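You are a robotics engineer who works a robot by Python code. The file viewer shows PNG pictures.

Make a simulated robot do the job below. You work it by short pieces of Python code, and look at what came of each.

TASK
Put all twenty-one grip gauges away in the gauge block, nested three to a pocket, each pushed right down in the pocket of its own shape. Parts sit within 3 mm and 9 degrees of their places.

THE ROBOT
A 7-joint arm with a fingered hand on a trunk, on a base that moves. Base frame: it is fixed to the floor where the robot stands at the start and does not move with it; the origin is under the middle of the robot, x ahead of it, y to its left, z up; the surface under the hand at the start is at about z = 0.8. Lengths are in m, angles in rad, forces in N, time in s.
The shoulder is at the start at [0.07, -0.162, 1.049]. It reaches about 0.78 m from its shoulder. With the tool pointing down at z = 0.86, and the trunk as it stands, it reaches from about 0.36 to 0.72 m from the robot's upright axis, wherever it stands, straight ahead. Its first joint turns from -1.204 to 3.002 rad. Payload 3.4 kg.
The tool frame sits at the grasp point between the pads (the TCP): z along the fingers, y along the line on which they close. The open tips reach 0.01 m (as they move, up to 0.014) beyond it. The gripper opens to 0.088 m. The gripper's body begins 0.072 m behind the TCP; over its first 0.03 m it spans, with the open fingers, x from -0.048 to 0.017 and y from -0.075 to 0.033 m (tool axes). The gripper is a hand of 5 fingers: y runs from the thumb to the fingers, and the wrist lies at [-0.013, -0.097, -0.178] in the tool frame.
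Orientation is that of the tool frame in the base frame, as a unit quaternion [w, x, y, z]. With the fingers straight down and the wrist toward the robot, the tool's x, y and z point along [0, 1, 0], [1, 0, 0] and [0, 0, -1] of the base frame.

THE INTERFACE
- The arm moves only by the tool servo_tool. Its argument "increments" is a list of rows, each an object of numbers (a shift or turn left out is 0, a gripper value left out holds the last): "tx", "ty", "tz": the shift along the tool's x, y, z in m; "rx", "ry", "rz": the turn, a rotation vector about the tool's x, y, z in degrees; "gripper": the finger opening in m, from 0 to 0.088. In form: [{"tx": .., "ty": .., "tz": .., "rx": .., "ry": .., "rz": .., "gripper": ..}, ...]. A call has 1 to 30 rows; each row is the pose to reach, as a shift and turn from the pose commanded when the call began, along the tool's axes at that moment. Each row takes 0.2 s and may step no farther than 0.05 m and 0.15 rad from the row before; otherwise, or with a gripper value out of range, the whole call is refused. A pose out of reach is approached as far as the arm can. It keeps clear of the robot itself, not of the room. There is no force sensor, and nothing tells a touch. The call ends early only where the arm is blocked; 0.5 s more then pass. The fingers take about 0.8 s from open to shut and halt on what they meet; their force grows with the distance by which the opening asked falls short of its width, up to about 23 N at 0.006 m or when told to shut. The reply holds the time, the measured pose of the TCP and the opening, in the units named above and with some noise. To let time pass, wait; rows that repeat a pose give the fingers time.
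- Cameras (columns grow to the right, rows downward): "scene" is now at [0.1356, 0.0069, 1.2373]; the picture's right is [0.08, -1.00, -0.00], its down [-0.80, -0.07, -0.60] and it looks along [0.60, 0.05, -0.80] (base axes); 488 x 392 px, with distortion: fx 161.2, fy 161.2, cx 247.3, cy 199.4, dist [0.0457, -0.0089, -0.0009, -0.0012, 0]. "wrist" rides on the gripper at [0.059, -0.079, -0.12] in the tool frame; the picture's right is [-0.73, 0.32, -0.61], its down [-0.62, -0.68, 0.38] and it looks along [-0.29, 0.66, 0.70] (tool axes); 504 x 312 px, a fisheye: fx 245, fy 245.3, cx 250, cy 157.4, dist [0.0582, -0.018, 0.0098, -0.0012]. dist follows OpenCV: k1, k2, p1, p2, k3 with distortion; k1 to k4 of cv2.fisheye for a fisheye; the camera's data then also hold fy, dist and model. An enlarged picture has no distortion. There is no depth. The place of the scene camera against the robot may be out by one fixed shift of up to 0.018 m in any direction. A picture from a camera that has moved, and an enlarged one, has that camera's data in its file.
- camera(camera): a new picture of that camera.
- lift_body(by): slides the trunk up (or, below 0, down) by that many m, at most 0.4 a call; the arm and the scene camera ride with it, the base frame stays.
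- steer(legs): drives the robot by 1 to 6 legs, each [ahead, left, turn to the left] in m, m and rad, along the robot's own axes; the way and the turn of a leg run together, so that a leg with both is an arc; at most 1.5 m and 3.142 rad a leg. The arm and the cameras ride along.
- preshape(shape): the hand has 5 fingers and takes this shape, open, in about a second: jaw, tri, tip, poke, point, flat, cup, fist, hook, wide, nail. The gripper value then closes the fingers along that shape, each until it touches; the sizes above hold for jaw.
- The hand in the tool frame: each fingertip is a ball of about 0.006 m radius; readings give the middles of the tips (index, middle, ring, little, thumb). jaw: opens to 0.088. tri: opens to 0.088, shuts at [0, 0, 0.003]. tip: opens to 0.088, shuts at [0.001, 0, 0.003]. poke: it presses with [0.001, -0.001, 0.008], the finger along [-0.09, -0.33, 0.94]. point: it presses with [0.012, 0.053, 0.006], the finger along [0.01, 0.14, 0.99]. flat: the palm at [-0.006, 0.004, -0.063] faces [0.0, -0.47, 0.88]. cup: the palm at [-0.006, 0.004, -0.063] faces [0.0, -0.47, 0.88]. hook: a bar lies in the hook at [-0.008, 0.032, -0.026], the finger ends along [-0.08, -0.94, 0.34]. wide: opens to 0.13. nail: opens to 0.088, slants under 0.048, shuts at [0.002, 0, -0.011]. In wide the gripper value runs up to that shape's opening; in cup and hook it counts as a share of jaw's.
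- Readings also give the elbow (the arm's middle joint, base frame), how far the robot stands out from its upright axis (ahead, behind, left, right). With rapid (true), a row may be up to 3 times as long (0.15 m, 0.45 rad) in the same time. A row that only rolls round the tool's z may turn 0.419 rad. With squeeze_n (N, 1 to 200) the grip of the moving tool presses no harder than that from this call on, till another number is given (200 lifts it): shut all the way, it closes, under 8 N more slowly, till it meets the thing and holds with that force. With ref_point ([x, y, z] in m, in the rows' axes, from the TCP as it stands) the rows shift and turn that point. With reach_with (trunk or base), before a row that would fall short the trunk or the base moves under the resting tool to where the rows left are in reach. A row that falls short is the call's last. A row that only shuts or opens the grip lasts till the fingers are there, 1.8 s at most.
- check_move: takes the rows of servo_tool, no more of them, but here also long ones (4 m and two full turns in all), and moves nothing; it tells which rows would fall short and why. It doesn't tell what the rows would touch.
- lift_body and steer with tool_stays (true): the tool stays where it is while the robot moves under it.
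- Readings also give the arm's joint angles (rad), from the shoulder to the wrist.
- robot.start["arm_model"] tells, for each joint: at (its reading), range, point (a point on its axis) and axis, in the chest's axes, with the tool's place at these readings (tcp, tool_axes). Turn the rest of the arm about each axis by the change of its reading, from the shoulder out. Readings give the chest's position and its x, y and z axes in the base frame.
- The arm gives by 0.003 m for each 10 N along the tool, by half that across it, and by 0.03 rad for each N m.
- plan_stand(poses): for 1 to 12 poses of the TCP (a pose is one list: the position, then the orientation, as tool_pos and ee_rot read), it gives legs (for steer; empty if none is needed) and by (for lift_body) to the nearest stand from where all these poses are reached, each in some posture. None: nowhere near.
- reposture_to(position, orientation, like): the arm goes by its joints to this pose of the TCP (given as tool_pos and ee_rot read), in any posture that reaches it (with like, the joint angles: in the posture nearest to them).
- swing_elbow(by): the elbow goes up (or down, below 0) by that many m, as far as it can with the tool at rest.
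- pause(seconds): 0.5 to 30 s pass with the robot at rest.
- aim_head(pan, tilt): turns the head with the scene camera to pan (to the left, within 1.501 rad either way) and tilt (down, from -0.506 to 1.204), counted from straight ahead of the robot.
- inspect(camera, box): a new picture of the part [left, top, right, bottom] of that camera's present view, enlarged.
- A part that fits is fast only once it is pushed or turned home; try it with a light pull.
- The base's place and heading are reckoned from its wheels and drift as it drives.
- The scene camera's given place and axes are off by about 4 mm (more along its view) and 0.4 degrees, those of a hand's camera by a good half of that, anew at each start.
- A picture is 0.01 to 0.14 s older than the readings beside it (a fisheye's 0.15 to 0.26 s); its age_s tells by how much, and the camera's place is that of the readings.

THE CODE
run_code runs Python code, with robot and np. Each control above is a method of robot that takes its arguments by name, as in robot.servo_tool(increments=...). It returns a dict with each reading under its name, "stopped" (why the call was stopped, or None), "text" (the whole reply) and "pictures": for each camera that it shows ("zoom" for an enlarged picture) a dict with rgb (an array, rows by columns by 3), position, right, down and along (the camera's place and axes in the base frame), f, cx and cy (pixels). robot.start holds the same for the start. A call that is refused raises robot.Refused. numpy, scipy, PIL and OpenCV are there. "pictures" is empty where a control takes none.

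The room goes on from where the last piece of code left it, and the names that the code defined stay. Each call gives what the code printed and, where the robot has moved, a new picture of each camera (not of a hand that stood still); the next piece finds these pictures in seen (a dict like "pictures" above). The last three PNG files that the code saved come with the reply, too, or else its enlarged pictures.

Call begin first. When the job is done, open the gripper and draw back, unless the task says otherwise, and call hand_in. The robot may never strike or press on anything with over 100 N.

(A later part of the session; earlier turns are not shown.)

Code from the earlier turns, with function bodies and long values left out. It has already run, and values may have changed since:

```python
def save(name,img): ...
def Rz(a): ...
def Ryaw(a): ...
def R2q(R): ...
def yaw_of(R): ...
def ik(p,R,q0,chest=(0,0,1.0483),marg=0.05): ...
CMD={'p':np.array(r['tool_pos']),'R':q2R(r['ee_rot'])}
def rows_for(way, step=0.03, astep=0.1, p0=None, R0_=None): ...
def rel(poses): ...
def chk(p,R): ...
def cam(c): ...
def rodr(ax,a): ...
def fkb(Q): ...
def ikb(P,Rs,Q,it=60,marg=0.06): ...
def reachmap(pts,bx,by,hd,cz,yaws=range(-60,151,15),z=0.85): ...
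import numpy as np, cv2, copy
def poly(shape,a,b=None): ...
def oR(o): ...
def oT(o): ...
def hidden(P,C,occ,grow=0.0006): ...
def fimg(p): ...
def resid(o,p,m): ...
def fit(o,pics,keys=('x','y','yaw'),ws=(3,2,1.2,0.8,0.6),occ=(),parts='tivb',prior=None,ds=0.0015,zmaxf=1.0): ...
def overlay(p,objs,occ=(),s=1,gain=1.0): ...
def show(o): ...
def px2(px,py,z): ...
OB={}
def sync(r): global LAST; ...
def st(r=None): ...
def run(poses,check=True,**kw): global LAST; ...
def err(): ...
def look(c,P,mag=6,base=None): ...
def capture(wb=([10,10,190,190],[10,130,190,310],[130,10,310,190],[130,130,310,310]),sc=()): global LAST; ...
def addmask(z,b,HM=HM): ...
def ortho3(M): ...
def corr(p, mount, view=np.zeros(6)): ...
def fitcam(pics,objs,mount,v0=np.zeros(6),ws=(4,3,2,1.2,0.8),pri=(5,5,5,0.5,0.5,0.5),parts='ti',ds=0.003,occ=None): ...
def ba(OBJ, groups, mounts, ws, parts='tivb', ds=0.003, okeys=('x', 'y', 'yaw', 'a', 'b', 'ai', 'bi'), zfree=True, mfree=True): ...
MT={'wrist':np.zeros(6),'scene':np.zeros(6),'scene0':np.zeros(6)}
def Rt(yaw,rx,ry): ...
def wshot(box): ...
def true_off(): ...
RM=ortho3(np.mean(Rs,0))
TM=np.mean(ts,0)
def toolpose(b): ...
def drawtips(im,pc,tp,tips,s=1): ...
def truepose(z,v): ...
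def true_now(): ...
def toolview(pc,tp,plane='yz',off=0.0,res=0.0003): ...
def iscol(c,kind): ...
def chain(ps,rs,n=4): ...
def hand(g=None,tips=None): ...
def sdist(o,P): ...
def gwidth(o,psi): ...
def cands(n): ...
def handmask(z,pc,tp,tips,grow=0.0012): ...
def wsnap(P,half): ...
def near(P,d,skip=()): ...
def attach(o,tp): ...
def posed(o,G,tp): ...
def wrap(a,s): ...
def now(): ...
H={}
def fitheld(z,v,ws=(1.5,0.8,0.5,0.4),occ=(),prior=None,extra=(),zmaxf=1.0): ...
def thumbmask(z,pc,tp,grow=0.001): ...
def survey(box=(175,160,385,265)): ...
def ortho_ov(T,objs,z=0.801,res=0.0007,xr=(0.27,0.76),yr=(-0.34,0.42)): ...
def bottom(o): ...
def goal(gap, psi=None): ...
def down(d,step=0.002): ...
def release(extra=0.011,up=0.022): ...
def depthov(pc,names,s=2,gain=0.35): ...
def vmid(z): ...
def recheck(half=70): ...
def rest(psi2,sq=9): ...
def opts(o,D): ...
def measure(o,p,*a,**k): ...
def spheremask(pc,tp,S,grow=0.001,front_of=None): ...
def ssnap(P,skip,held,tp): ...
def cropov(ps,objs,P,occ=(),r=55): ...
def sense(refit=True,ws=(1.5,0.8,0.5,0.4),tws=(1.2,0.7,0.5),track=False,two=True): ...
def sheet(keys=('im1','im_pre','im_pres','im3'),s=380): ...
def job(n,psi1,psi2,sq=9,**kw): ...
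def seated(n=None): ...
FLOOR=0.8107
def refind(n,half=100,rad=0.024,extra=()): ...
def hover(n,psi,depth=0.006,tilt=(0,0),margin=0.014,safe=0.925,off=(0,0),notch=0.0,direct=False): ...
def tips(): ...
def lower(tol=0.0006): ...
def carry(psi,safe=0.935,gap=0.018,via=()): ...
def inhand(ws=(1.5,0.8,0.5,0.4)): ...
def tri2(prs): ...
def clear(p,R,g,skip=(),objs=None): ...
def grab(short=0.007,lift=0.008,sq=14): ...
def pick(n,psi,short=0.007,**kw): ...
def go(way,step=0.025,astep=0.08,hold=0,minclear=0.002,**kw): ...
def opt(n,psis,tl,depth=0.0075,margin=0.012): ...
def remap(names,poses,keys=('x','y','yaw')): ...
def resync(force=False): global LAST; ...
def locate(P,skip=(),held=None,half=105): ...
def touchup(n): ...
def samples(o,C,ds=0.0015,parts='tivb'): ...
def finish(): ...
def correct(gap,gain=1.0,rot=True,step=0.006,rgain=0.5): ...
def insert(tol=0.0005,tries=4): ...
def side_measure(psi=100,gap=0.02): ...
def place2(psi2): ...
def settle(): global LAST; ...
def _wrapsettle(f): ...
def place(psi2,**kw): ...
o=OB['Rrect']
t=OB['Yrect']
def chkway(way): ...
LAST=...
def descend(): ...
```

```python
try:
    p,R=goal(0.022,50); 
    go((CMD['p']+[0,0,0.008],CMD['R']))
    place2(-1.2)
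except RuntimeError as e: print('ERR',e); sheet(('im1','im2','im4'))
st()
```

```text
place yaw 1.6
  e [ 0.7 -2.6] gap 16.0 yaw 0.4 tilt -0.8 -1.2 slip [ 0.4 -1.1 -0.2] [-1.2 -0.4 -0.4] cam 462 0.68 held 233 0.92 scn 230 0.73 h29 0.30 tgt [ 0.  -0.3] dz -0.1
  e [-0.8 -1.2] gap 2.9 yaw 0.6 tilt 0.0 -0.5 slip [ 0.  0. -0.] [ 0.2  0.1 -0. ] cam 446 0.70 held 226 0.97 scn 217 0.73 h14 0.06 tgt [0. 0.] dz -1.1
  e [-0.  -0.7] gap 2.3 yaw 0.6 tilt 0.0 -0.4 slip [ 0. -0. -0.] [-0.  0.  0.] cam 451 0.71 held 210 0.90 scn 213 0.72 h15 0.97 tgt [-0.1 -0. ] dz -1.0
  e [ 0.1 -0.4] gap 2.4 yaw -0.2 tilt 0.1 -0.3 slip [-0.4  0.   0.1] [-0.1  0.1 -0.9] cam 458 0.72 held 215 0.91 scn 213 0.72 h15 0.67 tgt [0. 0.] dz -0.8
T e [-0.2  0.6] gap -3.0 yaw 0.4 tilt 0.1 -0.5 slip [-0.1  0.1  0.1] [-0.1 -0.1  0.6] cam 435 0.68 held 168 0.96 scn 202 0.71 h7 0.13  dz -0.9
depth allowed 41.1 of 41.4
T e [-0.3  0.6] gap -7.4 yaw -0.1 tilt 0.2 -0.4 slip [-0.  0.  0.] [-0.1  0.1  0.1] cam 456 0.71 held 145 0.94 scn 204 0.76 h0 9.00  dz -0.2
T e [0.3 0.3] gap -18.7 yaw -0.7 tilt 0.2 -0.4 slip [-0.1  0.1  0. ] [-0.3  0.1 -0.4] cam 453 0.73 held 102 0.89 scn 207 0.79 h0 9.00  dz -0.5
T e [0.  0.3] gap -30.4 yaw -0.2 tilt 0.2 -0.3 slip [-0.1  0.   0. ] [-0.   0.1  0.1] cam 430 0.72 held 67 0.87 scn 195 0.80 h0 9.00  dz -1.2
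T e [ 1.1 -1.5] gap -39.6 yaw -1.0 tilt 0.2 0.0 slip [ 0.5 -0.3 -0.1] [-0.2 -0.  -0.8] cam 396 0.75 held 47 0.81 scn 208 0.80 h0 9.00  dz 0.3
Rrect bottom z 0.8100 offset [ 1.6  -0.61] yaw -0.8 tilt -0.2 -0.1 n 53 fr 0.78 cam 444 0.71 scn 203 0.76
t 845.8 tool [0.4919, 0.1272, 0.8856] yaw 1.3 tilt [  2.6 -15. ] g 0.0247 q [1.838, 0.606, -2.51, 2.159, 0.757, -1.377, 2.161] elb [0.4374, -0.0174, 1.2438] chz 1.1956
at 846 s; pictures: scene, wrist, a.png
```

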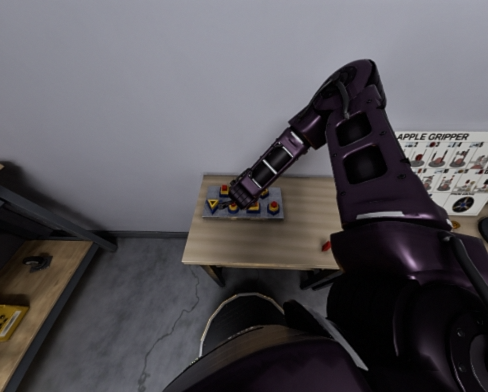

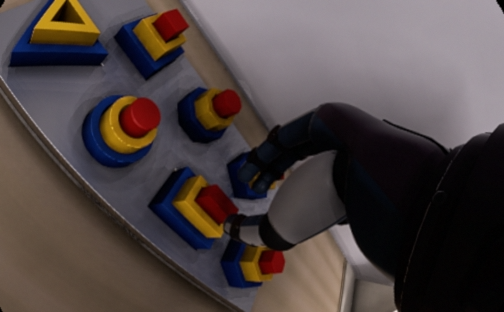

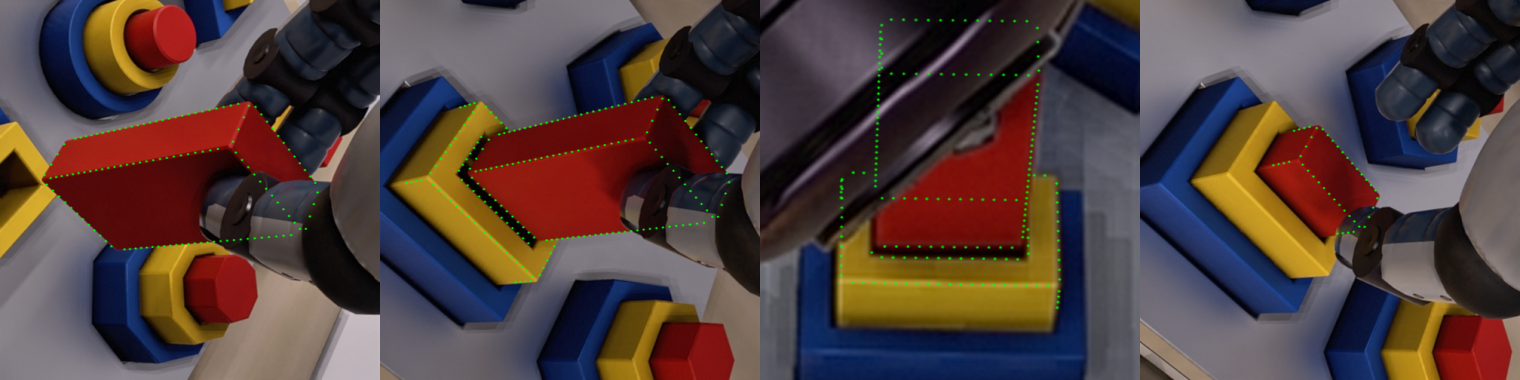

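```python
go(([*CMD['p'][:2],0.93],CMD['R']),step=0.015); H.clear()
go(([0.45,-0.03,0.94],Ryaw(60))); st()
o=OB['Rtri']
for psi in (130.2,10.2):
    chkway([([o['x'],o['y'],0.915],Ryaw(psi)),([o['x'],o['y'],0.85],Ryaw(psi)),([o['x'],o['y'],0.93],Ryaw(psi))])
```

```text
t 850.2 tool [0.4492, -0.028, 0.9413] yaw 59.4 tilt [-0.1  0. ] g 0.0247 q [2.114, 1.923, -2.264, 2.183, 1.52, -0.911, -0.332] elb [0.2053, -0.2795, 1.1373] chz 1.1967  
11 every row is in reach
9 would fall short: row 5, 9 (row 5: joint 4 at its end (1 is at the shoulder); short by 0.029 m and 0.175 rad; the last pose is in reach with the trunk moved by 0.05 m; with reach_with the robot looks for a place from which the rows are in reach)
at 850 s; pictures: scene, wrist
```

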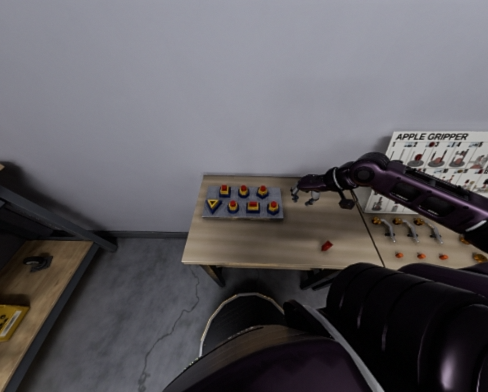

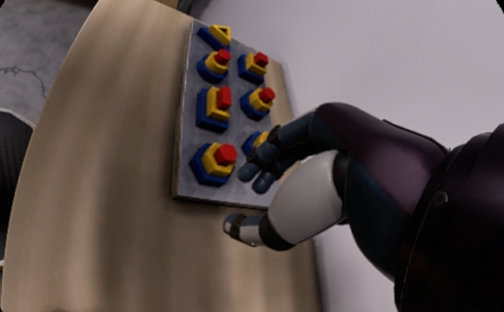

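```python
try:
    hover('Rtri',130.2,depth=0.0062,notch=0.0085,margin=0.020,safe=0.92); lower(tol=0.0005); st()
    for g in (0.016,0.010,0.006,0.002):
        go((CMD['p'],CMD['R'],g),hold=2,check=False,squeeze_n=14); print(g,LAST['gripper_width'],tips())
    H['G']=attach(OB['Rtri'],(CMD['p']+H['e'],H['R'])); inhand(ws=(3,2,1.2,0.7,0.5,0.4)); print(tips())
except RuntimeError as e: print('ERR',e)
st(); sheet(('im0','im1'),504)
```

```text
clear [(42.8, 'table'), (145.7, 'K'), (177.9, 'poster')]
resync pos [-2.9  1.9  2. ]
hand err [-1.6  0.6  0.5] part off [ 0.2  0.6 -0.3] -0.6 n 86 fr 0.70
resync pos [-1.1  3.8  0.7]
hand err [-1.7  0.1 -0. ] part off [0.7 0.1 0.1] 0.5 n 74 fr 0.76
hand err [-0.9 -1.5 -0.6] part off [ 0.5  0.4 -0.1] -0.3 n 60 fr 0.80
hand err [-0.6 -0.8 -2.1] part off [-0.   0.1 -0.4] -0.9 n 60 fr 0.77
hand err [ 0.  -1.3 -0.6] part off [ 0.6  0.2 -0.3] -0.4 n 71 fr 0.86
off in tool axes [-0.3 -0.8 -0.5]
t 861.4 tool [0.3402, -0.1229, 0.8541] yaw 130.0 tilt [ 0.1 -0.1] g 0.03 q [1.532, 1.808, -2.18, 1.887, 2.061, -1.147, -2.039] elb [0.2178, -0.2806, 1.1871] chz 1.2032  
0.016 0.0176 [[7.5, 14.0, 3.4], [-7.2, 14.2, 3.1], [-0.2, -13.7, 2.1]]
0.01 0.0102 [[7.7, 11.5, 2.4], [-6.8, 9.5, 3.2], [0.4, -8.6, 0.3]]
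0.006 0.0086 [[8.6, 10.1, 2.8], [-6.8, 9.5, 3.2], [0.8, -6.7, 0.8]]
0.002 0.0068 [[7.7, 9.1, 2.7], [-9.1, 8.0, 3.2], [-0.1, -5.9, 0.7]]
in hand [-0.6  3.9 -3.3] shift [-0.9  1.9 -0.7] rot [3.9 1.6 1.6] n 125 fr 0.91 w 6.3
[[7.7, 9.1, 2.7], [-9.1, 8.0, 3.2], [-0.1, -5.9, 0.7]]
t 867.0 tool [0.3401, -0.1229, 0.8544] yaw 130.0 tilt [ 0.1 -0.1] g 0.0063 q [1.532, 1.808, -2.178, 1.887, 2.061, -1.148, -2.039] elb [0.2178, -0.2806, 1.1871] chz 1.2032
at 867 s; pictures: scene, wrist, a.png
```

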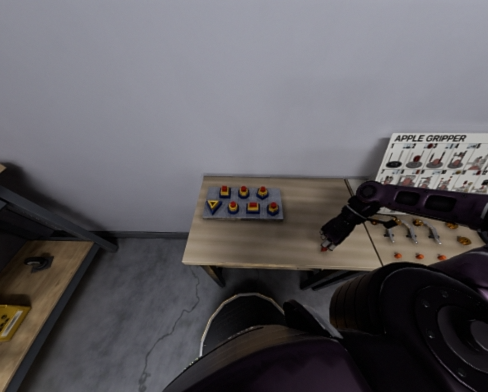

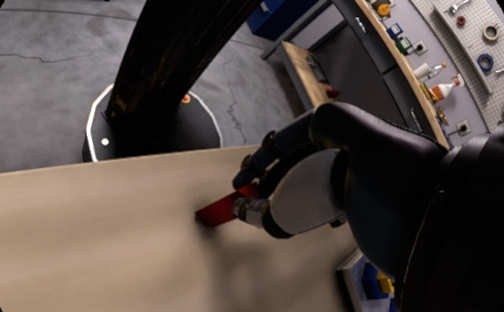

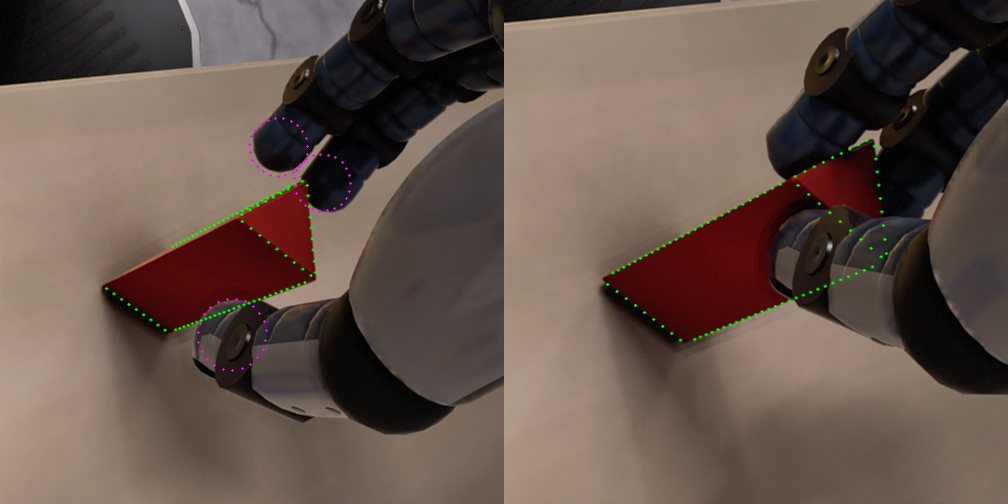

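```python
go((CMD['p']+[0,0,0.004],CMD['R']),step=0.002,hold=1,check=False); inhand(ws=(3,2,1.2,0.7,0.5,0.4)); print(tips())
for i in range(3):
    LAST=robot.pause(seconds=2); inhand(ws=(3,2,1.2,0.7,0.5,0.4)); print(tips())
q=H['qh']; print(q['tx'],q['ty']); sheet(('im1',),504)
```

```text
in hand [ 0.1  3.9 -2.8] shift [ 0.7 -0.   0.5] rot [1.2 2.3 0.9] n 119 fr 0.86 w 6.3
[[9.2, 8.9, 3.1], [-6.7, 8.2, 2.5], [0.7, -5.4, 0.8]]
in hand [-0.1  4.1 -3.4] shift [-0.2  0.2 -0.5] rot [ 0.5  0.4 -0.1] n 120 fr 0.87 w 6.9
[[6.2, 9.8, 2.8], [-6.7, 8.2, 2.5], [0.7, -5.4, 0.8]]
in hand [ 0.   3.7 -3. ] shift [ 0.1 -0.4  0.4] rot [-0.1 -0.1  3.9] n 122 fr 0.88 w 6.8
[[7.9, 10.4, 3.3], [-6.7, 8.2, 2.5], [0.7, -5.4, 0.8]]
in hand [-0.3  3.7 -2.8] shift [-0.3 -0.   0.1] rot [ 0.2  0.5 -3.2] n 120 fr 0.87 w 6.4
[[8.3, 9.0, 3.2], [-6.7, 8.2, 2.5], [-0.1, -5.5, 1.2]]
-7.422637848540116 0.10816292398275623
at 876 s; pictures: scene, wrist, a.png
```

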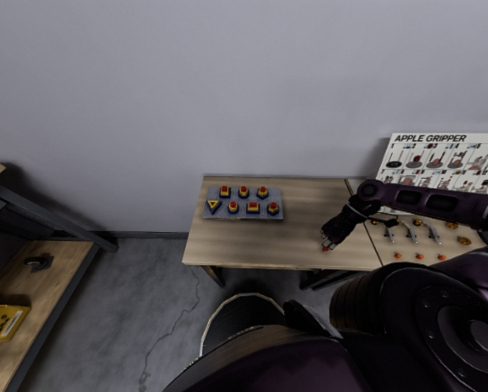

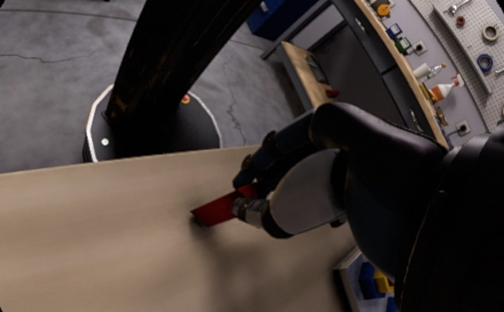

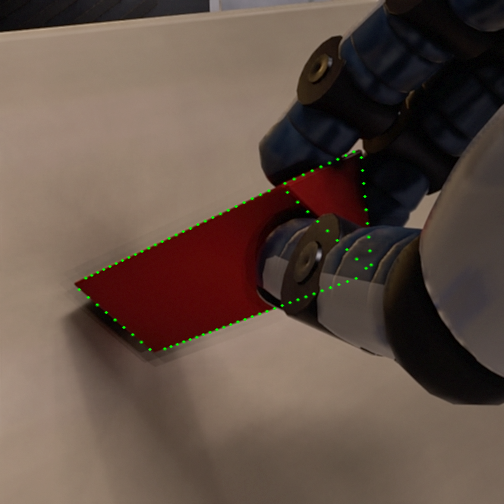

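```python
try:
    go(([*CMD['p'][:2],0.90],CMD['R']),step=0.012); inhand(ws=(3,2,1.2,0.7,0.5,0.4))
    go(([0.40,0.0,0.925],Ryaw(110)),step=0.018,astep=0.06); inhand(ws=(3,2,1.2,0.7,0.5,0.4))
    go(([0.41,0.25,0.935],Ryaw(100)),step=0.018,astep=0.06); inhand(ws=(3,2,1.2,0.7,0.5,0.4))
    side_measure(100); sheet(('im1','im2','im4'))
except RuntimeError as e: print('ERR',e)
st(); print(tips())
```

```text
in hand [ 1.2  1.2 -3.3] shift [ 1.4 -2.5 -0.5] rot [-3.7 -1.2 -0.8] n 101 fr 0.74 w 5.0
in hand [-0.   3.5 -2.7] shift [-1.2  2.2  0.6] rot [3.  1.7 2.7] n 118 fr 0.86 w 6.6
in hand [ 0.1  3.1 -2.6] shift [ 0.1 -0.3  0.1] rot [-0.2 -0.2  0.1] n 126 fr 0.91 w 6.7
resync pos [ 4.6  0.6 -2.7]
in hand [ 0.3  2.3 -3.2] shift [ 0.2 -0.9 -0.5] rot [-0.5  0.4  0.4] n 126 fr 0.91 w 7.0
  e [4.9 7.8] gap 20.3 yaw -35.2 tilt -6.4 5.6 slip [-0.8  1.1  0.4] [ 1.2  0.8 -0.2] cam 304 0.72 held 270 0.90 scn 396 0.75 h126 0.07  dz -0.4
[-0.43  3.33 -2.75]
  e [4.7 8.2] gap 18.7 yaw -35.3 tilt -6.5 5.5 slip [ 0.1 -0.1 -0.4] [ 0.   0.1 -0.1] cam 307 0.74 held 265 0.89 scn 393 0.75 h123 0.08  dz -0.4
[-0.36  3.27 -3.11]
  e [4.  7.7] gap 14.4 yaw -29.2 tilt -6.9 4.3 slip [-0.2  0.8  1.9] [ 1.3 -1.7  6.2] cam 305 0.74 held 118 0.37 scn 391 0.75 h44 0.04 tgt [ 0.1 -0. ] dz -0.7
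[-0.59  4.09 -1.2 ]
t 892.4 tool [0.5025, 0.2828, 0.921] yaw 99.8 tilt [-0.1 -0.4] g 0.0062 q [1.478, 0.733, -1.777, 1.573, 1.88, -0.749, -0.646] elb [0.4348, -0.0423, 1.1712] chz 1.1997  
[[7.5, 7.1, 1.9], [-7.3, 8.8, 3.0], [-3.0, -7.7, 1.2]]
at 892 s; pictures: scene, wrist, a.png
```

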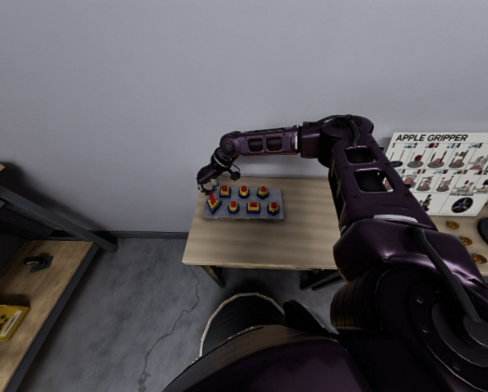

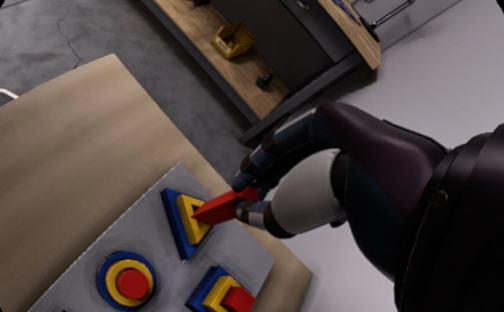

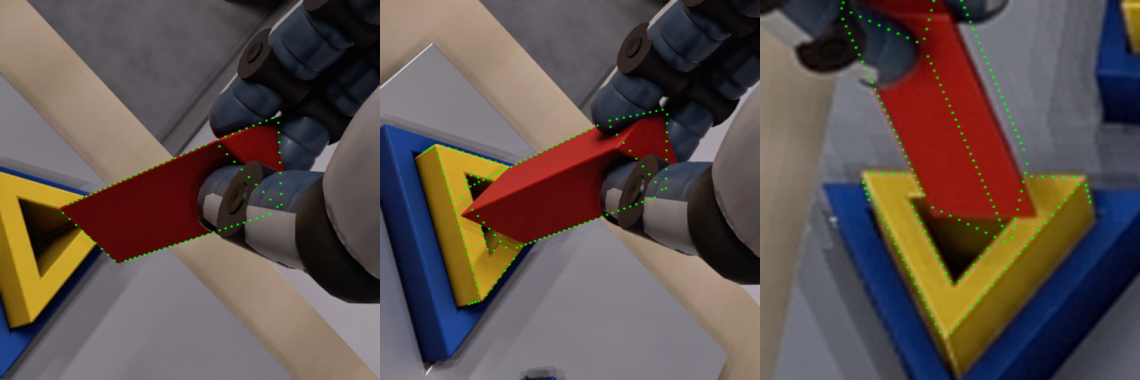

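```python
def regrasp_fit(yaws=(-45,-35,-25,-15,0,15,25,35,45),G0=None):
    G0=G0 or H['G']; t=OB[H['t']]; n=H['n']; h0=posed(H['o0'],G0,now())
    z1,v,k,fr=locate(oT(t),skip=[n],held=h0,half=115); z=wsnap(oT(h0)-[0,0,0.03],52); tp=truepose(z,v)
    pc=corr(z,MT['wrist'],v); pc['mask']=z['m0']&thumbmask(z,pc,tp); hq=posed(H['o0'],G0,tp)
    ps,ks,frs=ssnap(oT(t),[n],hq,tp); res=[]
    for dy in yaws:
        q=fit(dict(hq,yaw=hq['yaw']+dy),[pc,ps],('x','y','z','yaw','tx','ty'),ws=(4,3,2,1.2,0.7,0.5),ds=0.001,prior=dict(x=1.5,y=1.5,z=1.0,yaw=10,tx=3,ty=3)); res.append((q['n'],dy,q))
    res.sort(key=lambda r:-r[0]); print([(r[0],r[1],round(r[2]['yaw'],1)) for r in res]); q=res[0][2]; show(q)
    H['im2']=overlay(pc,[q],gain=0.7); H['im4']=cropov(ps,[q],oT(q)-[0,0,0.025],r=60)
    G=attach(q,tp); print('G',(G[0]*1e3).round(1),'face normals in tool (deg from +y)',[round(float(np.degrees(np.arctan2(*(G[1]@Rz(a)[:,0])[:2]))),1) for a in (0,120,240)],'target yaw',round(t['yaw'],1),'gap',round((bottom(q)[2]-t['z'])*1e3,1))
    return G,q
G,q=regrasp_fit(G0=H['Gs'][1]); print(tips()); sheet(('im2','im4'),600)
```

```text
[(269, 25, np.float64(53.4)), (268, 35, np.float64(53.4)), (268, 45, np.float64(53.4)), (267, 15, np.float64(53.4)), (140, -45, np.float64(-0.5)), (117, -35, np.float64(28.1)), (116, -25, np.float64(28.1)), (116, 0, np.float64(28.4)), (115, -15, np.float64(28.1))]
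Rtri    xyz 0.5032 0.2849 0.9234 yaw   53.4 tilt -7.0 4.5 a 5.99 h 55.50 | n 269 fr 0.86 rms 0.11
G [-1.1  3.1 -3.1] face normals in tool (deg from +y) [-46.4, 73.4, -166.1] target yaw -0.9 gap 16.4
[[7.5, 7.1, 1.9], [-7.3, 8.8, 3.0], [-3.0, -7.7, 1.2]]
at 892 s; pictures: a.png
```

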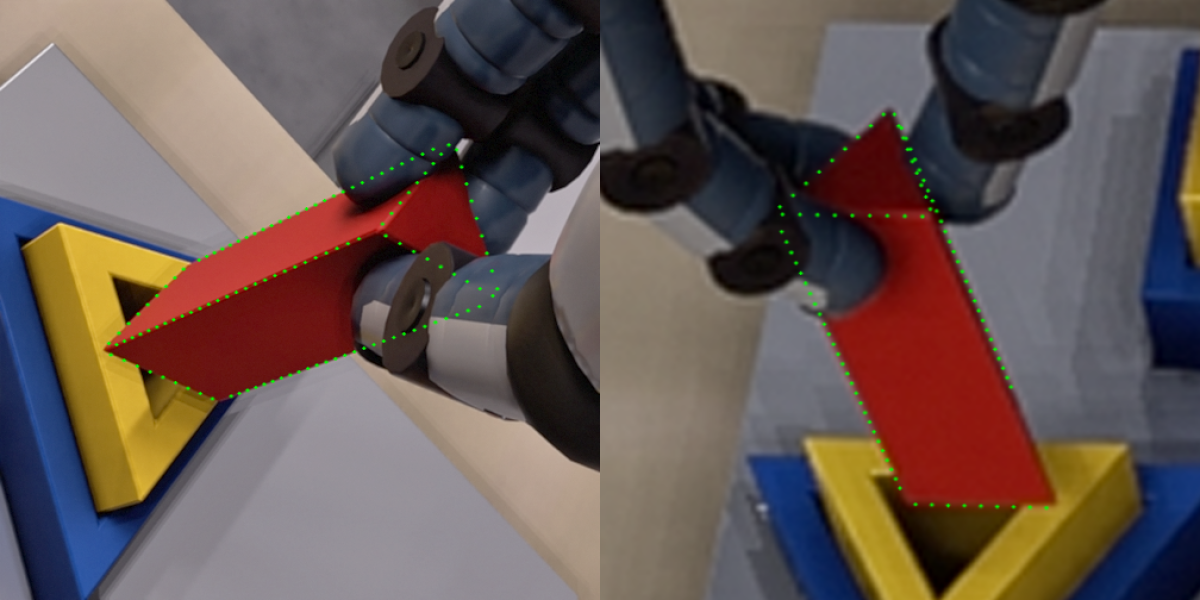

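```python
H['G']=G; H['fixz']=True
try:
    p,R=goal(0.013,45); print('place yaw %.1f'%yaw_of(R),np.degrees(R[:2,2]).round(1),clear(p-[0,0,0.054],R,0.02,skip=['Rtri'])[:3])
    go((p,R),astep=0.06,hold=1); resync(); S=sense(ws=(3,2,1.2,0.7,0.5))
except RuntimeError as e: print('ERR',e)
st(); print(tips()); sheet(('im2','im4'),504)
```

```text
place yaw 45.8 [8.  0.3] [(0.002080477567715045, 'Ytri'), (0.014461794545235166, 'Btri'), (0.030125025308689497, 'K')]
  e [1.2 4.5] gap 13.6 yaw 8.6 tilt -3.6 -0.2 slip [ 1.4  0.3 -0.1] [ 2.9 -3.6  7.8] cam 330 0.75 held 104 0.58 scn 241 0.73 h34 0.11 tgt [ 0.3 -0.3] dz 0.5
t 896.8 tool [0.5003, 0.2825, 0.9174] yaw 45.8 tilt [8.2 0.1] g 0.0065 q [1.365, 0.744, -1.735, 2.002, 0.553, -1.077, 1.189] elb [0.4311, -0.0502, 1.1469] chz 1.2025  
[[8.1, 9.6, 3.5], [-8.0, 8.4, 1.7], [0.2, -6.2, 1.1]]
at 897 s; pictures: scene, wrist, a.png
```

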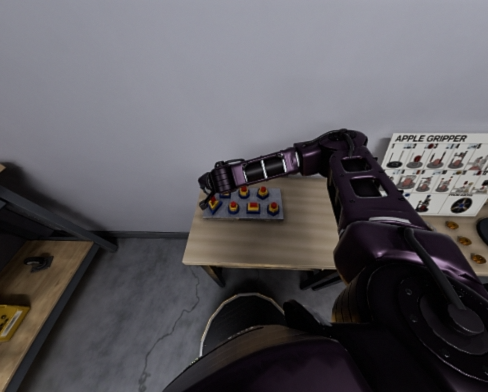

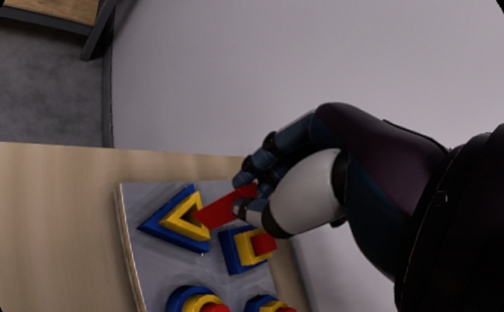

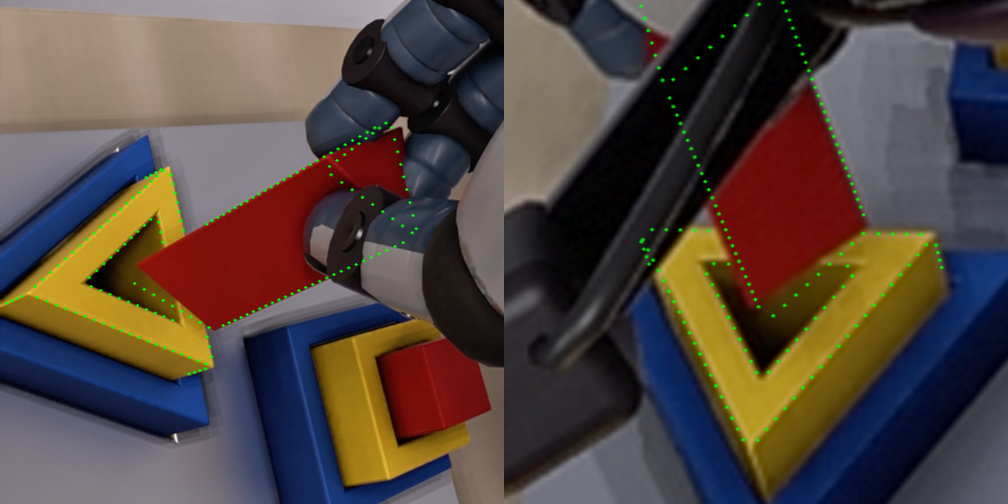

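```python
GA=H['Gs'][1]; GB=G
def rsense():
    S=sense(ws=(2.5,1.5,0.8,0.5))
    if S['q']['frac']<0.75:
        G,q=regrasp_fit(yaws=(-10,0,10,25),G0=GA); H['G']=G; S=sense(ws=(1.2,0.8,0.5))
    return S
G,q=regrasp_fit(yaws=(-10,0,10,25),G0=GA); H['G']=G; S=sense(ws=(1.2,0.8,0.5))
try:
    correct(0.007,gain=0.9,rgain=0.95); S=rsense()
    correct(0.004,gain=0.7,rgain=0.6); S=rsense()
except RuntimeError as e: print('ERR',e)
st(); print(tips()); sheet(('im2','im4'),504)
```

```text
[(163, -10, np.float64(-18.2)), (163, 0, np.float64(-18.1)), (125, 25, np.float64(-10.3)), (123, 10, np.float64(-10.3))]
Rtri    xyz 0.4995 0.2850 0.9228 yaw  -18.2 tilt -2.9 -2.7 a 5.99 h 55.50 | n 163 fr 0.89 rms 0.07
G [ 1.4  1.6 -5.9] face normals in tool (deg from +y) [-63.5, 56.7, 176.7] target yaw -0.8 gap 15.3
  e [0.6 4.1] gap 15.4 yaw 17.2 tilt -2.9 -2.7 slip [-0.   0.1  0. ] [ 0.1  0.1 -0.1] cam 352 0.81 held 162 0.89 scn 234 0.70 h34 0.06 tgt [ 0.2 -0.2] dz -0.1
  e [ 0.2 -0.8] gap 6.6 yaw -0.4 tilt 1.9 0.3 slip [-0.4 -0.9 -0.1] [-1.5  1.6 -1.3] cam 258 0.72 held 94 0.67 scn 258 0.71 h0 9.00 tgt [-0.5  0.3] dz -0.6
[(121, -10, np.float64(-3.4)), (121, 0, np.float64(-3.4)), (107, 10, np.float64(1.0)), (105, 25, np.float64(1.2))]
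Rtri    xyz 0.5065 0.2874 0.9101 yaw   -3.4 tilt 1.3 1.7 a 5.99 h 55.50 | n 121 fr 0.86 rms 0.07
G [-1.5  3.9 -1.5] face normals in tool (deg from +y) [-64.9, 55.3, 175.5] target yaw -1.0 gap 2.5
  e [-2.7 -1.7] gap 2.4 yaw 0.3 tilt -0.5 1.5 slip [0.6 1.3 0.1] [ 1.3 -0.8 -2.3] cam 289 0.81 held 125 0.89 scn 259 0.72 h0 9.00 tgt [ 0.  -0.1] dz -0.7
  e [-0.5 -0.7] gap 3.7 yaw -0.1 tilt -0.5 0.8 slip [0. 0. 0.] [ 0.1 -0.  -0.2] cam 293 0.82 held 130 0.93 scn 238 0.70 h0 9.00 tgt [ 0. -0.] dz -0.9
t 900.6 tool [0.5, 0.284, 0.9096] yaw 61.6 tilt [5.4 4.4] g 0.0056 q [1.422, 0.812, -1.819, 1.925, 0.719, -0.707, 0.883] elb [0.4288, -0.0707, 1.1562] chz 1.1987  
[[8.1, 8.8, 3.3], [-7.8, 8.3, 2.4], [0.0, -5.6, 1.1]]
at 901 s; pictures: scene, wrist, a.png
```

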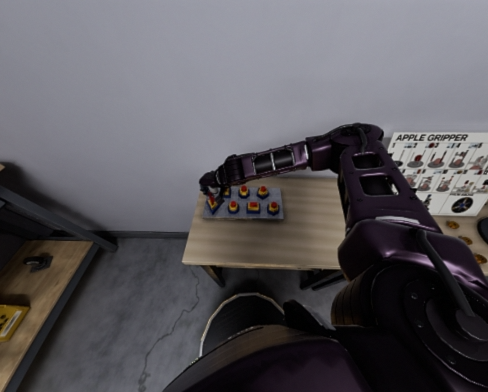

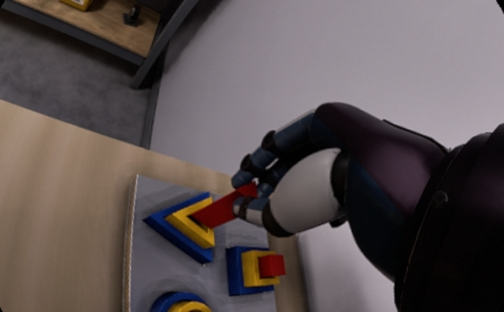

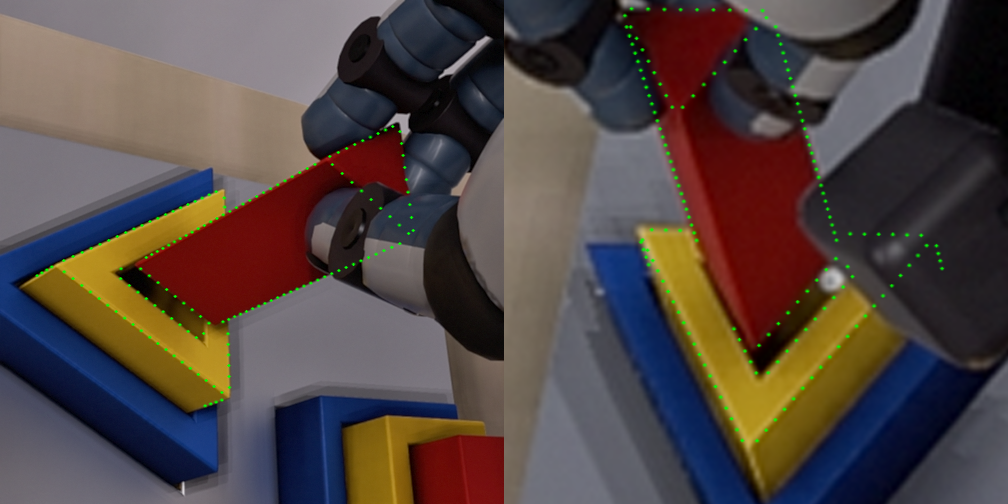

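```python
def setz(zv):
    g=H['G'][0]; d=g-(TM+RM@MT['wrist'][:3]*1e-3); H['G']=(g+d*(zv-g[2])/d[2],H['G'][1])
_ssnap0=ssnap
def ssnap(P,skip,held,tp):
    ps,n,fr=_ssnap0(P,skip,held,tp)
    ps['mask']=spheremask(ps,tp,hand(tips=LAST['fingertips'])[:43],grow=0.0); return ps,n,fr
setz(-0.00295); H['fixz']=False; S=sense(ws=(1.2,0.8,0.5)); print('free',(H['G'][0]*1e3).round(1))
setz(-0.00295); H['fixz']=True; S=sense(ws=(1.2,0.8,0.5)); print('fixed',(H['G'][0]*1e3).round(1))
sheet(('im2','im4'),600)
```

```text
e [ 0.4 -0.3] gap 5.1 yaw -0.9 tilt -0.4 0.6 slip [-0.3  0.7  0.6] [-0.2 -0.  -0.7] cam 276 0.78 held 196 0.87 scn 236 0.70 h50 0.05 tgt [-0.1  0.1] dz -0.5
free [-0.5  4.8 -2.4]
  e [ 0.6 -0.2] gap 5.4 yaw -1.1 tilt -0.3 0.4 slip [-0.  0.  0.] [-0.2 -0.  -0.2] cam 292 0.82 held 196 0.86 scn 239 0.71 h53 0.04 tgt [ 0. -0.] dz -0.7
fixed [-0.2  4.4 -2.9]
at 902 s; pictures: scene, wrist, a.png
```

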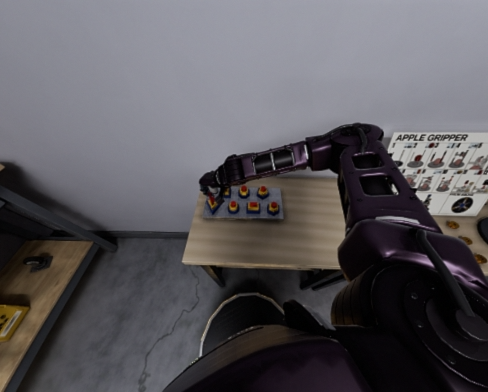

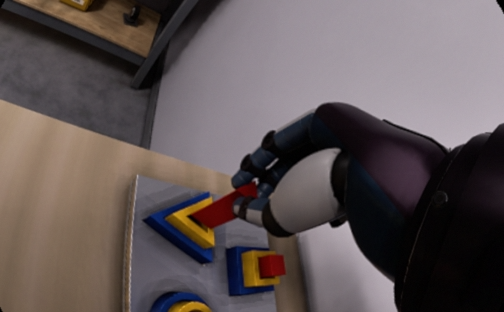

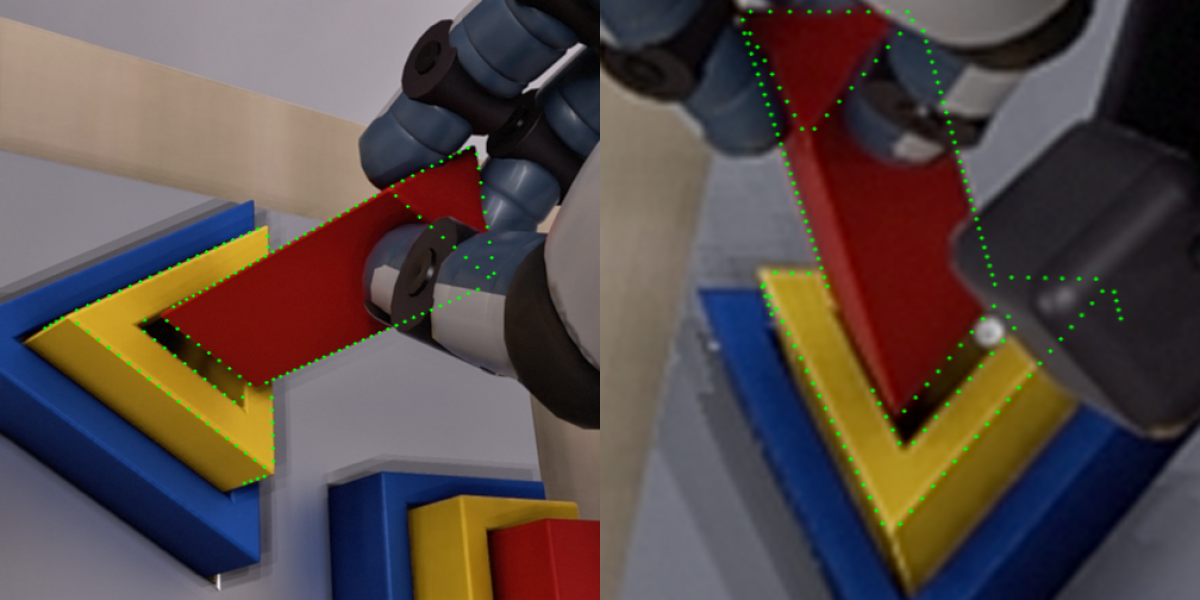

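```python
def rsense():
    S=sense(ws=(2.5,1.5,0.8,0.5))
    if S['q']['frac']<0.72:
        G,q=regrasp_fit(yaws=(-10,0,10,25),G0=GA); H['G']=G; setz(-0.0027); S=sense(ws=(1.2,0.8,0.5))
    return S
setz(-0.0027)
try:
    for i in range(7):
        correct(0.0018,gain=0.55,rot=(abs(S['eyaw'])>1.3 or S['tilt']>1.3),rgain=0.4); S=rsense()
        if np.linalg.norm(S['e'])<0.0005+0.00005*i and abs(S['eyaw'])<2 and S['tilt']<1.8 and 0<S['gap']<0.003: 
            H['im_pre']=H['im2']; H['im_pres']=H['im4']
            correct(-0.0025,rot=False,gain=0.6,step=0.0025); S=sense(track=True); break
except RuntimeError as e: print('ERR',e)
st(); print(tips()); sheet(('im2','im4'),600)
```

```text
e [-0.3  0.7] gap 2.6 yaw -0.6 tilt -0.7 1.1 slip [-0.2 -0.1 -0. ] [0.7 0.3 0.6] cam 300 0.82 held 195 0.86 scn 240 0.71 h54 0.05 tgt [-0.  0.] dz 0.3
  e [2.3 1.2] gap 2.0 yaw -1.1 tilt -1.6 2.6 slip [-0.   0.2  0. ] [ 1.8  1.2 -0.5] cam 285 0.81 held 181 0.79 scn 228 0.70 h58 0.08 tgt [0.  0.1] dz 0.4
  e [3.2 0.9] gap 2.5 yaw -0.3 tilt -1.1 3.1 slip [ 0.  -0.3 -0. ] [ 1.1  1.1 -0.1] cam 280 0.81 held 178 0.77 scn 198 0.67 h67 0.25 tgt [0. 0.] dz 1.0
  e [-1.   0.9] gap 0.8 yaw -0.8 tilt -0.1 -0.5 slip [-0.4  0.1  0. ] [-1.8 -1.3 -0.9] cam 293 0.80 held 189 0.82 scn 170 0.68 h72 0.07 tgt [0.5 0. ] dz 0.1
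  e [-1.8 -1.3] gap 2.3 yaw -0.2 tilt 0.8 -1.7 slip [-0.  -0.5 -0.1] [-1.6 -0.6  0.5] cam 238 0.68 held 206 0.92 scn 179 0.69 h62 0.08 tgt [-0.5 -0.1] dz 0.6
  e [-1.3 -0.8] gap 1.8 yaw 0.2 tilt 1.3 -1.2 slip [-0.1 -0.2 -0. ] [-0.2  0.1  0.4] cam 284 0.78 held 203 0.91 scn 180 0.69 h62 0.04 tgt [-0.1  0. ] dz 0.6
  e [-1.  -0.9] gap 0.9 yaw 0.3 tilt 0.7 -0.8 slip [ 0.  -0.1 -0. ] [-0.1 -0.1  0.1] cam 288 0.81 held 192 0.88 scn 192 0.70 h60 0.06 tgt [-0.1 -0. ] dz -0.3
t 908.9 tool [0.4999, 0.2842, 0.906] yaw 60.3 tilt [7.1 5. ] g 0.0056 q [1.377, 0.813, -1.787, 1.943, 0.621, -0.744, 0.944] elb [0.4296, -0.0655, 1.1493] chz 1.1987  
[[7.4, 8.6, 2.9], [-7.8, 8.3, 2.4], [-0.9, -5.3, 2.0]]
at 909 s; pictures: scene, wrist, a.png
```

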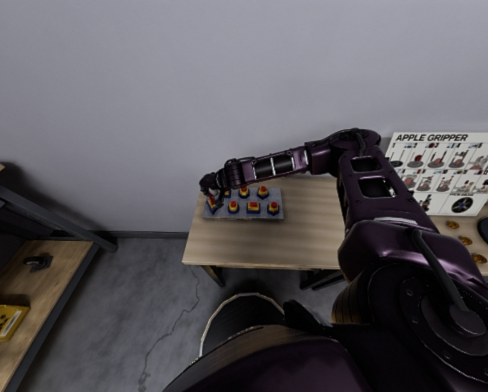

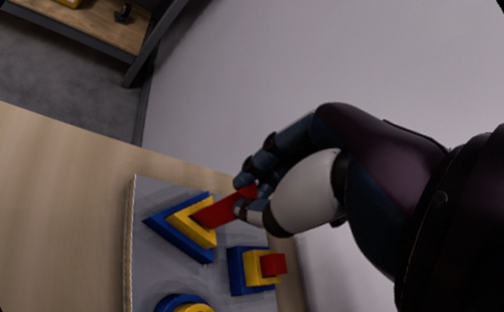

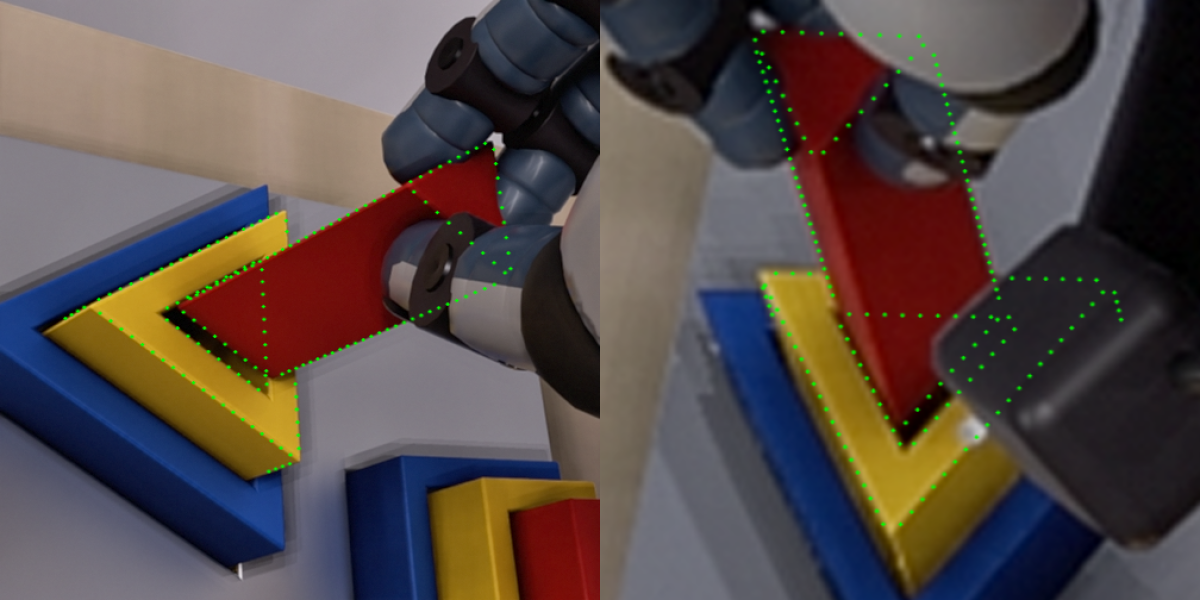

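```python
try:
    for i in range(9):
        correct(0.001,gain=0.7,rot=(abs(S['eyaw'])>2 or S['tilt']>2.5),rgain=0.4); S=rsense()
        if np.linalg.norm(S['e'])<0.0006+0.00003*i and abs(S['eyaw'])<2 and S['tilt']<2.2 and S['gap']<0.0025: 
            H['im_pre']=H['im2']; H['im_pres']=H['im4']
            correct(-0.0025,rot=False,gain=0.6,step=0.002); S=sense(track=True); break
except RuntimeError as e: print('ERR',e)
st(); print(tips()); sheet(('im2','im4'),600)
```

```text
e [0.7 1. ] gap 0.3 yaw -0.1 tilt 0.4 0.2 slip [-0.1  0.2  0. ] [ 0.9  0.7 -0.3] cam 306 0.80 held 192 0.86 scn 179 0.68 h62 0.09 tgt [ 0.  -0.1] dz -1.0
  e [1.5 1.4] gap 1.4 yaw -0.4 tilt -1.0 1.5 slip [-0.2  0.3  0.1] [ 1.8  0.5 -0.5] cam 282 0.80 held 180 0.80 scn 182 0.69 h61 0.08 tgt [0.  0.2] dz -0.6
  e [-0.8 -0.8] gap 1.9 yaw -0.2 tilt -0.4 0.1 slip [ 0.  -0.2 -0. ] [-1.3 -1.   0.2] cam 300 0.83 held 194 0.85 scn 196 0.68 h64 0.08 tgt [ 0.  -0.1] dz 0.3
  e [-1.   0.2] gap 0.7 yaw -0.2 tilt -0.3 0.1 slip [ 0.  -0.1 -0. ] [-0.1  0.1  0. ] cam 304 0.81 held 188 0.82 scn 186 0.69 h64 0.08 tgt [-0. -0.] dz -0.0
  e [1.2 1.2] gap 0.8 yaw -0.9 tilt -1.3 2.0 slip [ 0.2 -0.1 -0. ] [ 1.8  1.3 -0.6] cam 305 0.82 held 183 0.79 scn 194 0.67 h63 0.11 tgt [0. 0.] dz -0.2
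  e [2.8 0.8] gap 1.4 yaw 1.0 tilt -1.2 4.0 slip [-0.3 -0.1  0. ] [1.1 1.4 2. ] cam 285 0.79 held 143 0.62 scn 203 0.69 h62 0.10 tgt [0. 0.] dz 0.1
[(194, 0, np.float64(-0.9)), (193, 10, np.float64(-0.9)), (171, 25, np.float64(-0.1)), (133, -10, np.float64(-14.3))]
Rtri    xyz 0.5034 0.2873 0.9089 yaw   -0.9 tilt -0.3 -0.0 a 5.99 h 55.50 | n 194 fr 0.86 rms 0.11
G [-1.1  4.1 -2.7] face normals in tool (deg from +y) [-61.2, 59.2, 179.4] target yaw -0.9 gap 1.3
  e [-1.1 -0.3] gap 1.2 yaw -0.1 tilt -0.3 -0.0 slip [-0.  0.  0.] [-0.  0.  0.] cam 288 0.79 held 194 0.86 scn 202 0.69 h62 0.07 tgt [-0.1 -0. ] dz 0.1
  e [-0.  -0.8] gap 0.8 yaw -2.2 tilt 0.2 0.3 slip [-0.3 -0.1  0. ] [-0.3  0.7 -2.1] cam 303 0.84 held 258 0.82 scn 190 0.70 h131 0.21 tgt [-0.  0.] dz -0.1
  e [-0.4 -0.3] gap 1.3 yaw 4.9 tilt -2.4 -0.4 slip [1.1 1.  0.1] [ 2.  -2.8  5.6] cam 306 0.87 held 199 0.79 scn 194 0.72 h82 0.27 tgt [-0.  0.] dz 0.2
  e [0.5 1.3] gap 0.7 yaw 0.5 tilt -1.7 0.1 slip [ 0.2 -0.2 -0. ] [ 0.2  0.9 -1.3] cam 301 0.86 held 197 0.85 scn 182 0.64 h73 0.08 tgt [ 0. -0.] dz -0.1
t 918.6 tool [0.5002, 0.2831, 0.9057] yaw 62.1 tilt [6.8 6. ] g 0.0054 q [1.379, 0.826, -1.794, 1.936, 0.644, -0.696, 0.899] elb [0.4264, -0.0729, 1.1475] chz 1.1987  
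[[7.9, 10.6, 3.1], [-7.8, 8.3, 2.4], [0.3, -4.8, 1.9]]
at 919 s; pictures: scene, wrist, a.png
```

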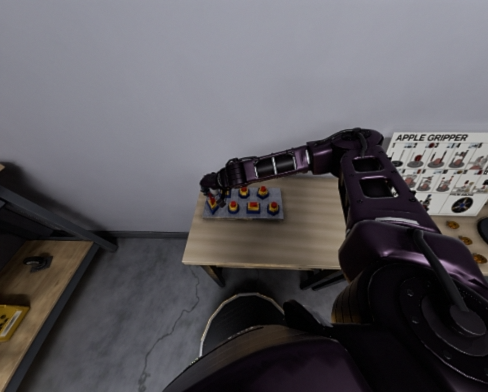

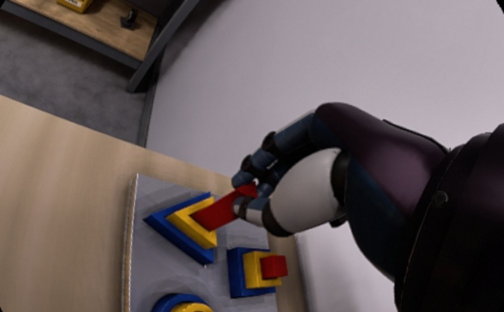

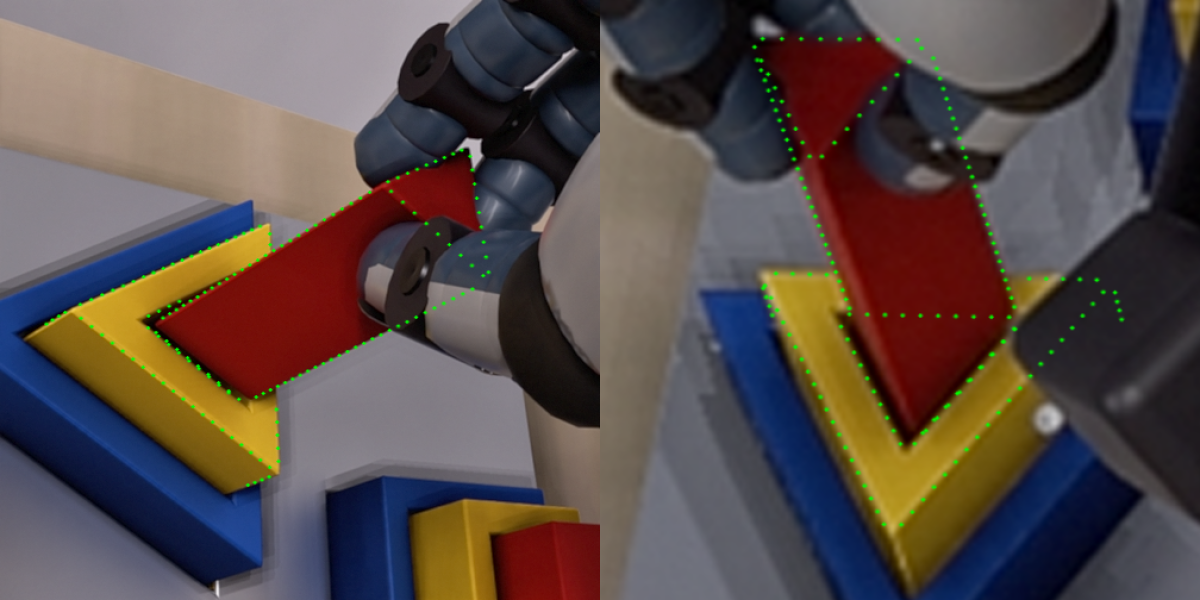

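```python
H['im_pre']=H['im2']; H['im_pres']=H['im4']
correct(-0.0018,rot=False,gain=0.45,step=0.0013)
S=sense(ws=(2.5,1.5,0.8,0.5)); LAST=robot.pause(seconds=1.0); S=sense(ws=(2.5,1.5,0.8,0.5))
st(); print(tips()); sheet(('im2','im4'),600)
save('b.png',cv2.resize(overlay(H['z'],[],gain=0.7)[150:420,60:330],None,fx=2,fy=2,interpolation=cv2.INTER_CUBIC))
```

```text
e [-0.4  0.9] gap -2.0 yaw 0.8 tilt -1.7 0.2 slip [-0.8  0.8  0.2] [-0.  -0.1  1. ] cam 301 0.82 held 173 0.90 scn 170 0.63 h72 0.07 tgt [0.2 0. ] dz -0.4
  e [0.5 0.1] gap -2.0 yaw -0.8 tilt -0.9 0.6 slip [ 0.6 -0.3 -0.1] [-0.5  1.1 -1.8] cam 299 0.81 held 167 0.91 scn 180 0.66 h64 0.05 tgt [-0.1 -0.1] dz -0.3
t 921.5 tool [0.5013, 0.2833, 0.9019] yaw 62.1 tilt [6.8 6. ] g 0.0065 q [1.374, 0.824, -1.792, 1.93, 0.639, -0.693, 0.901] elb [0.4313, -0.0717, 1.1497] chz 1.1987  
[[7.9, 10.6, 3.1], [-7.7, 7.6, 3.6], [0.3, -4.8, 1.9]]
at 922 s; pictures: scene, wrist, a.png, b.png
```

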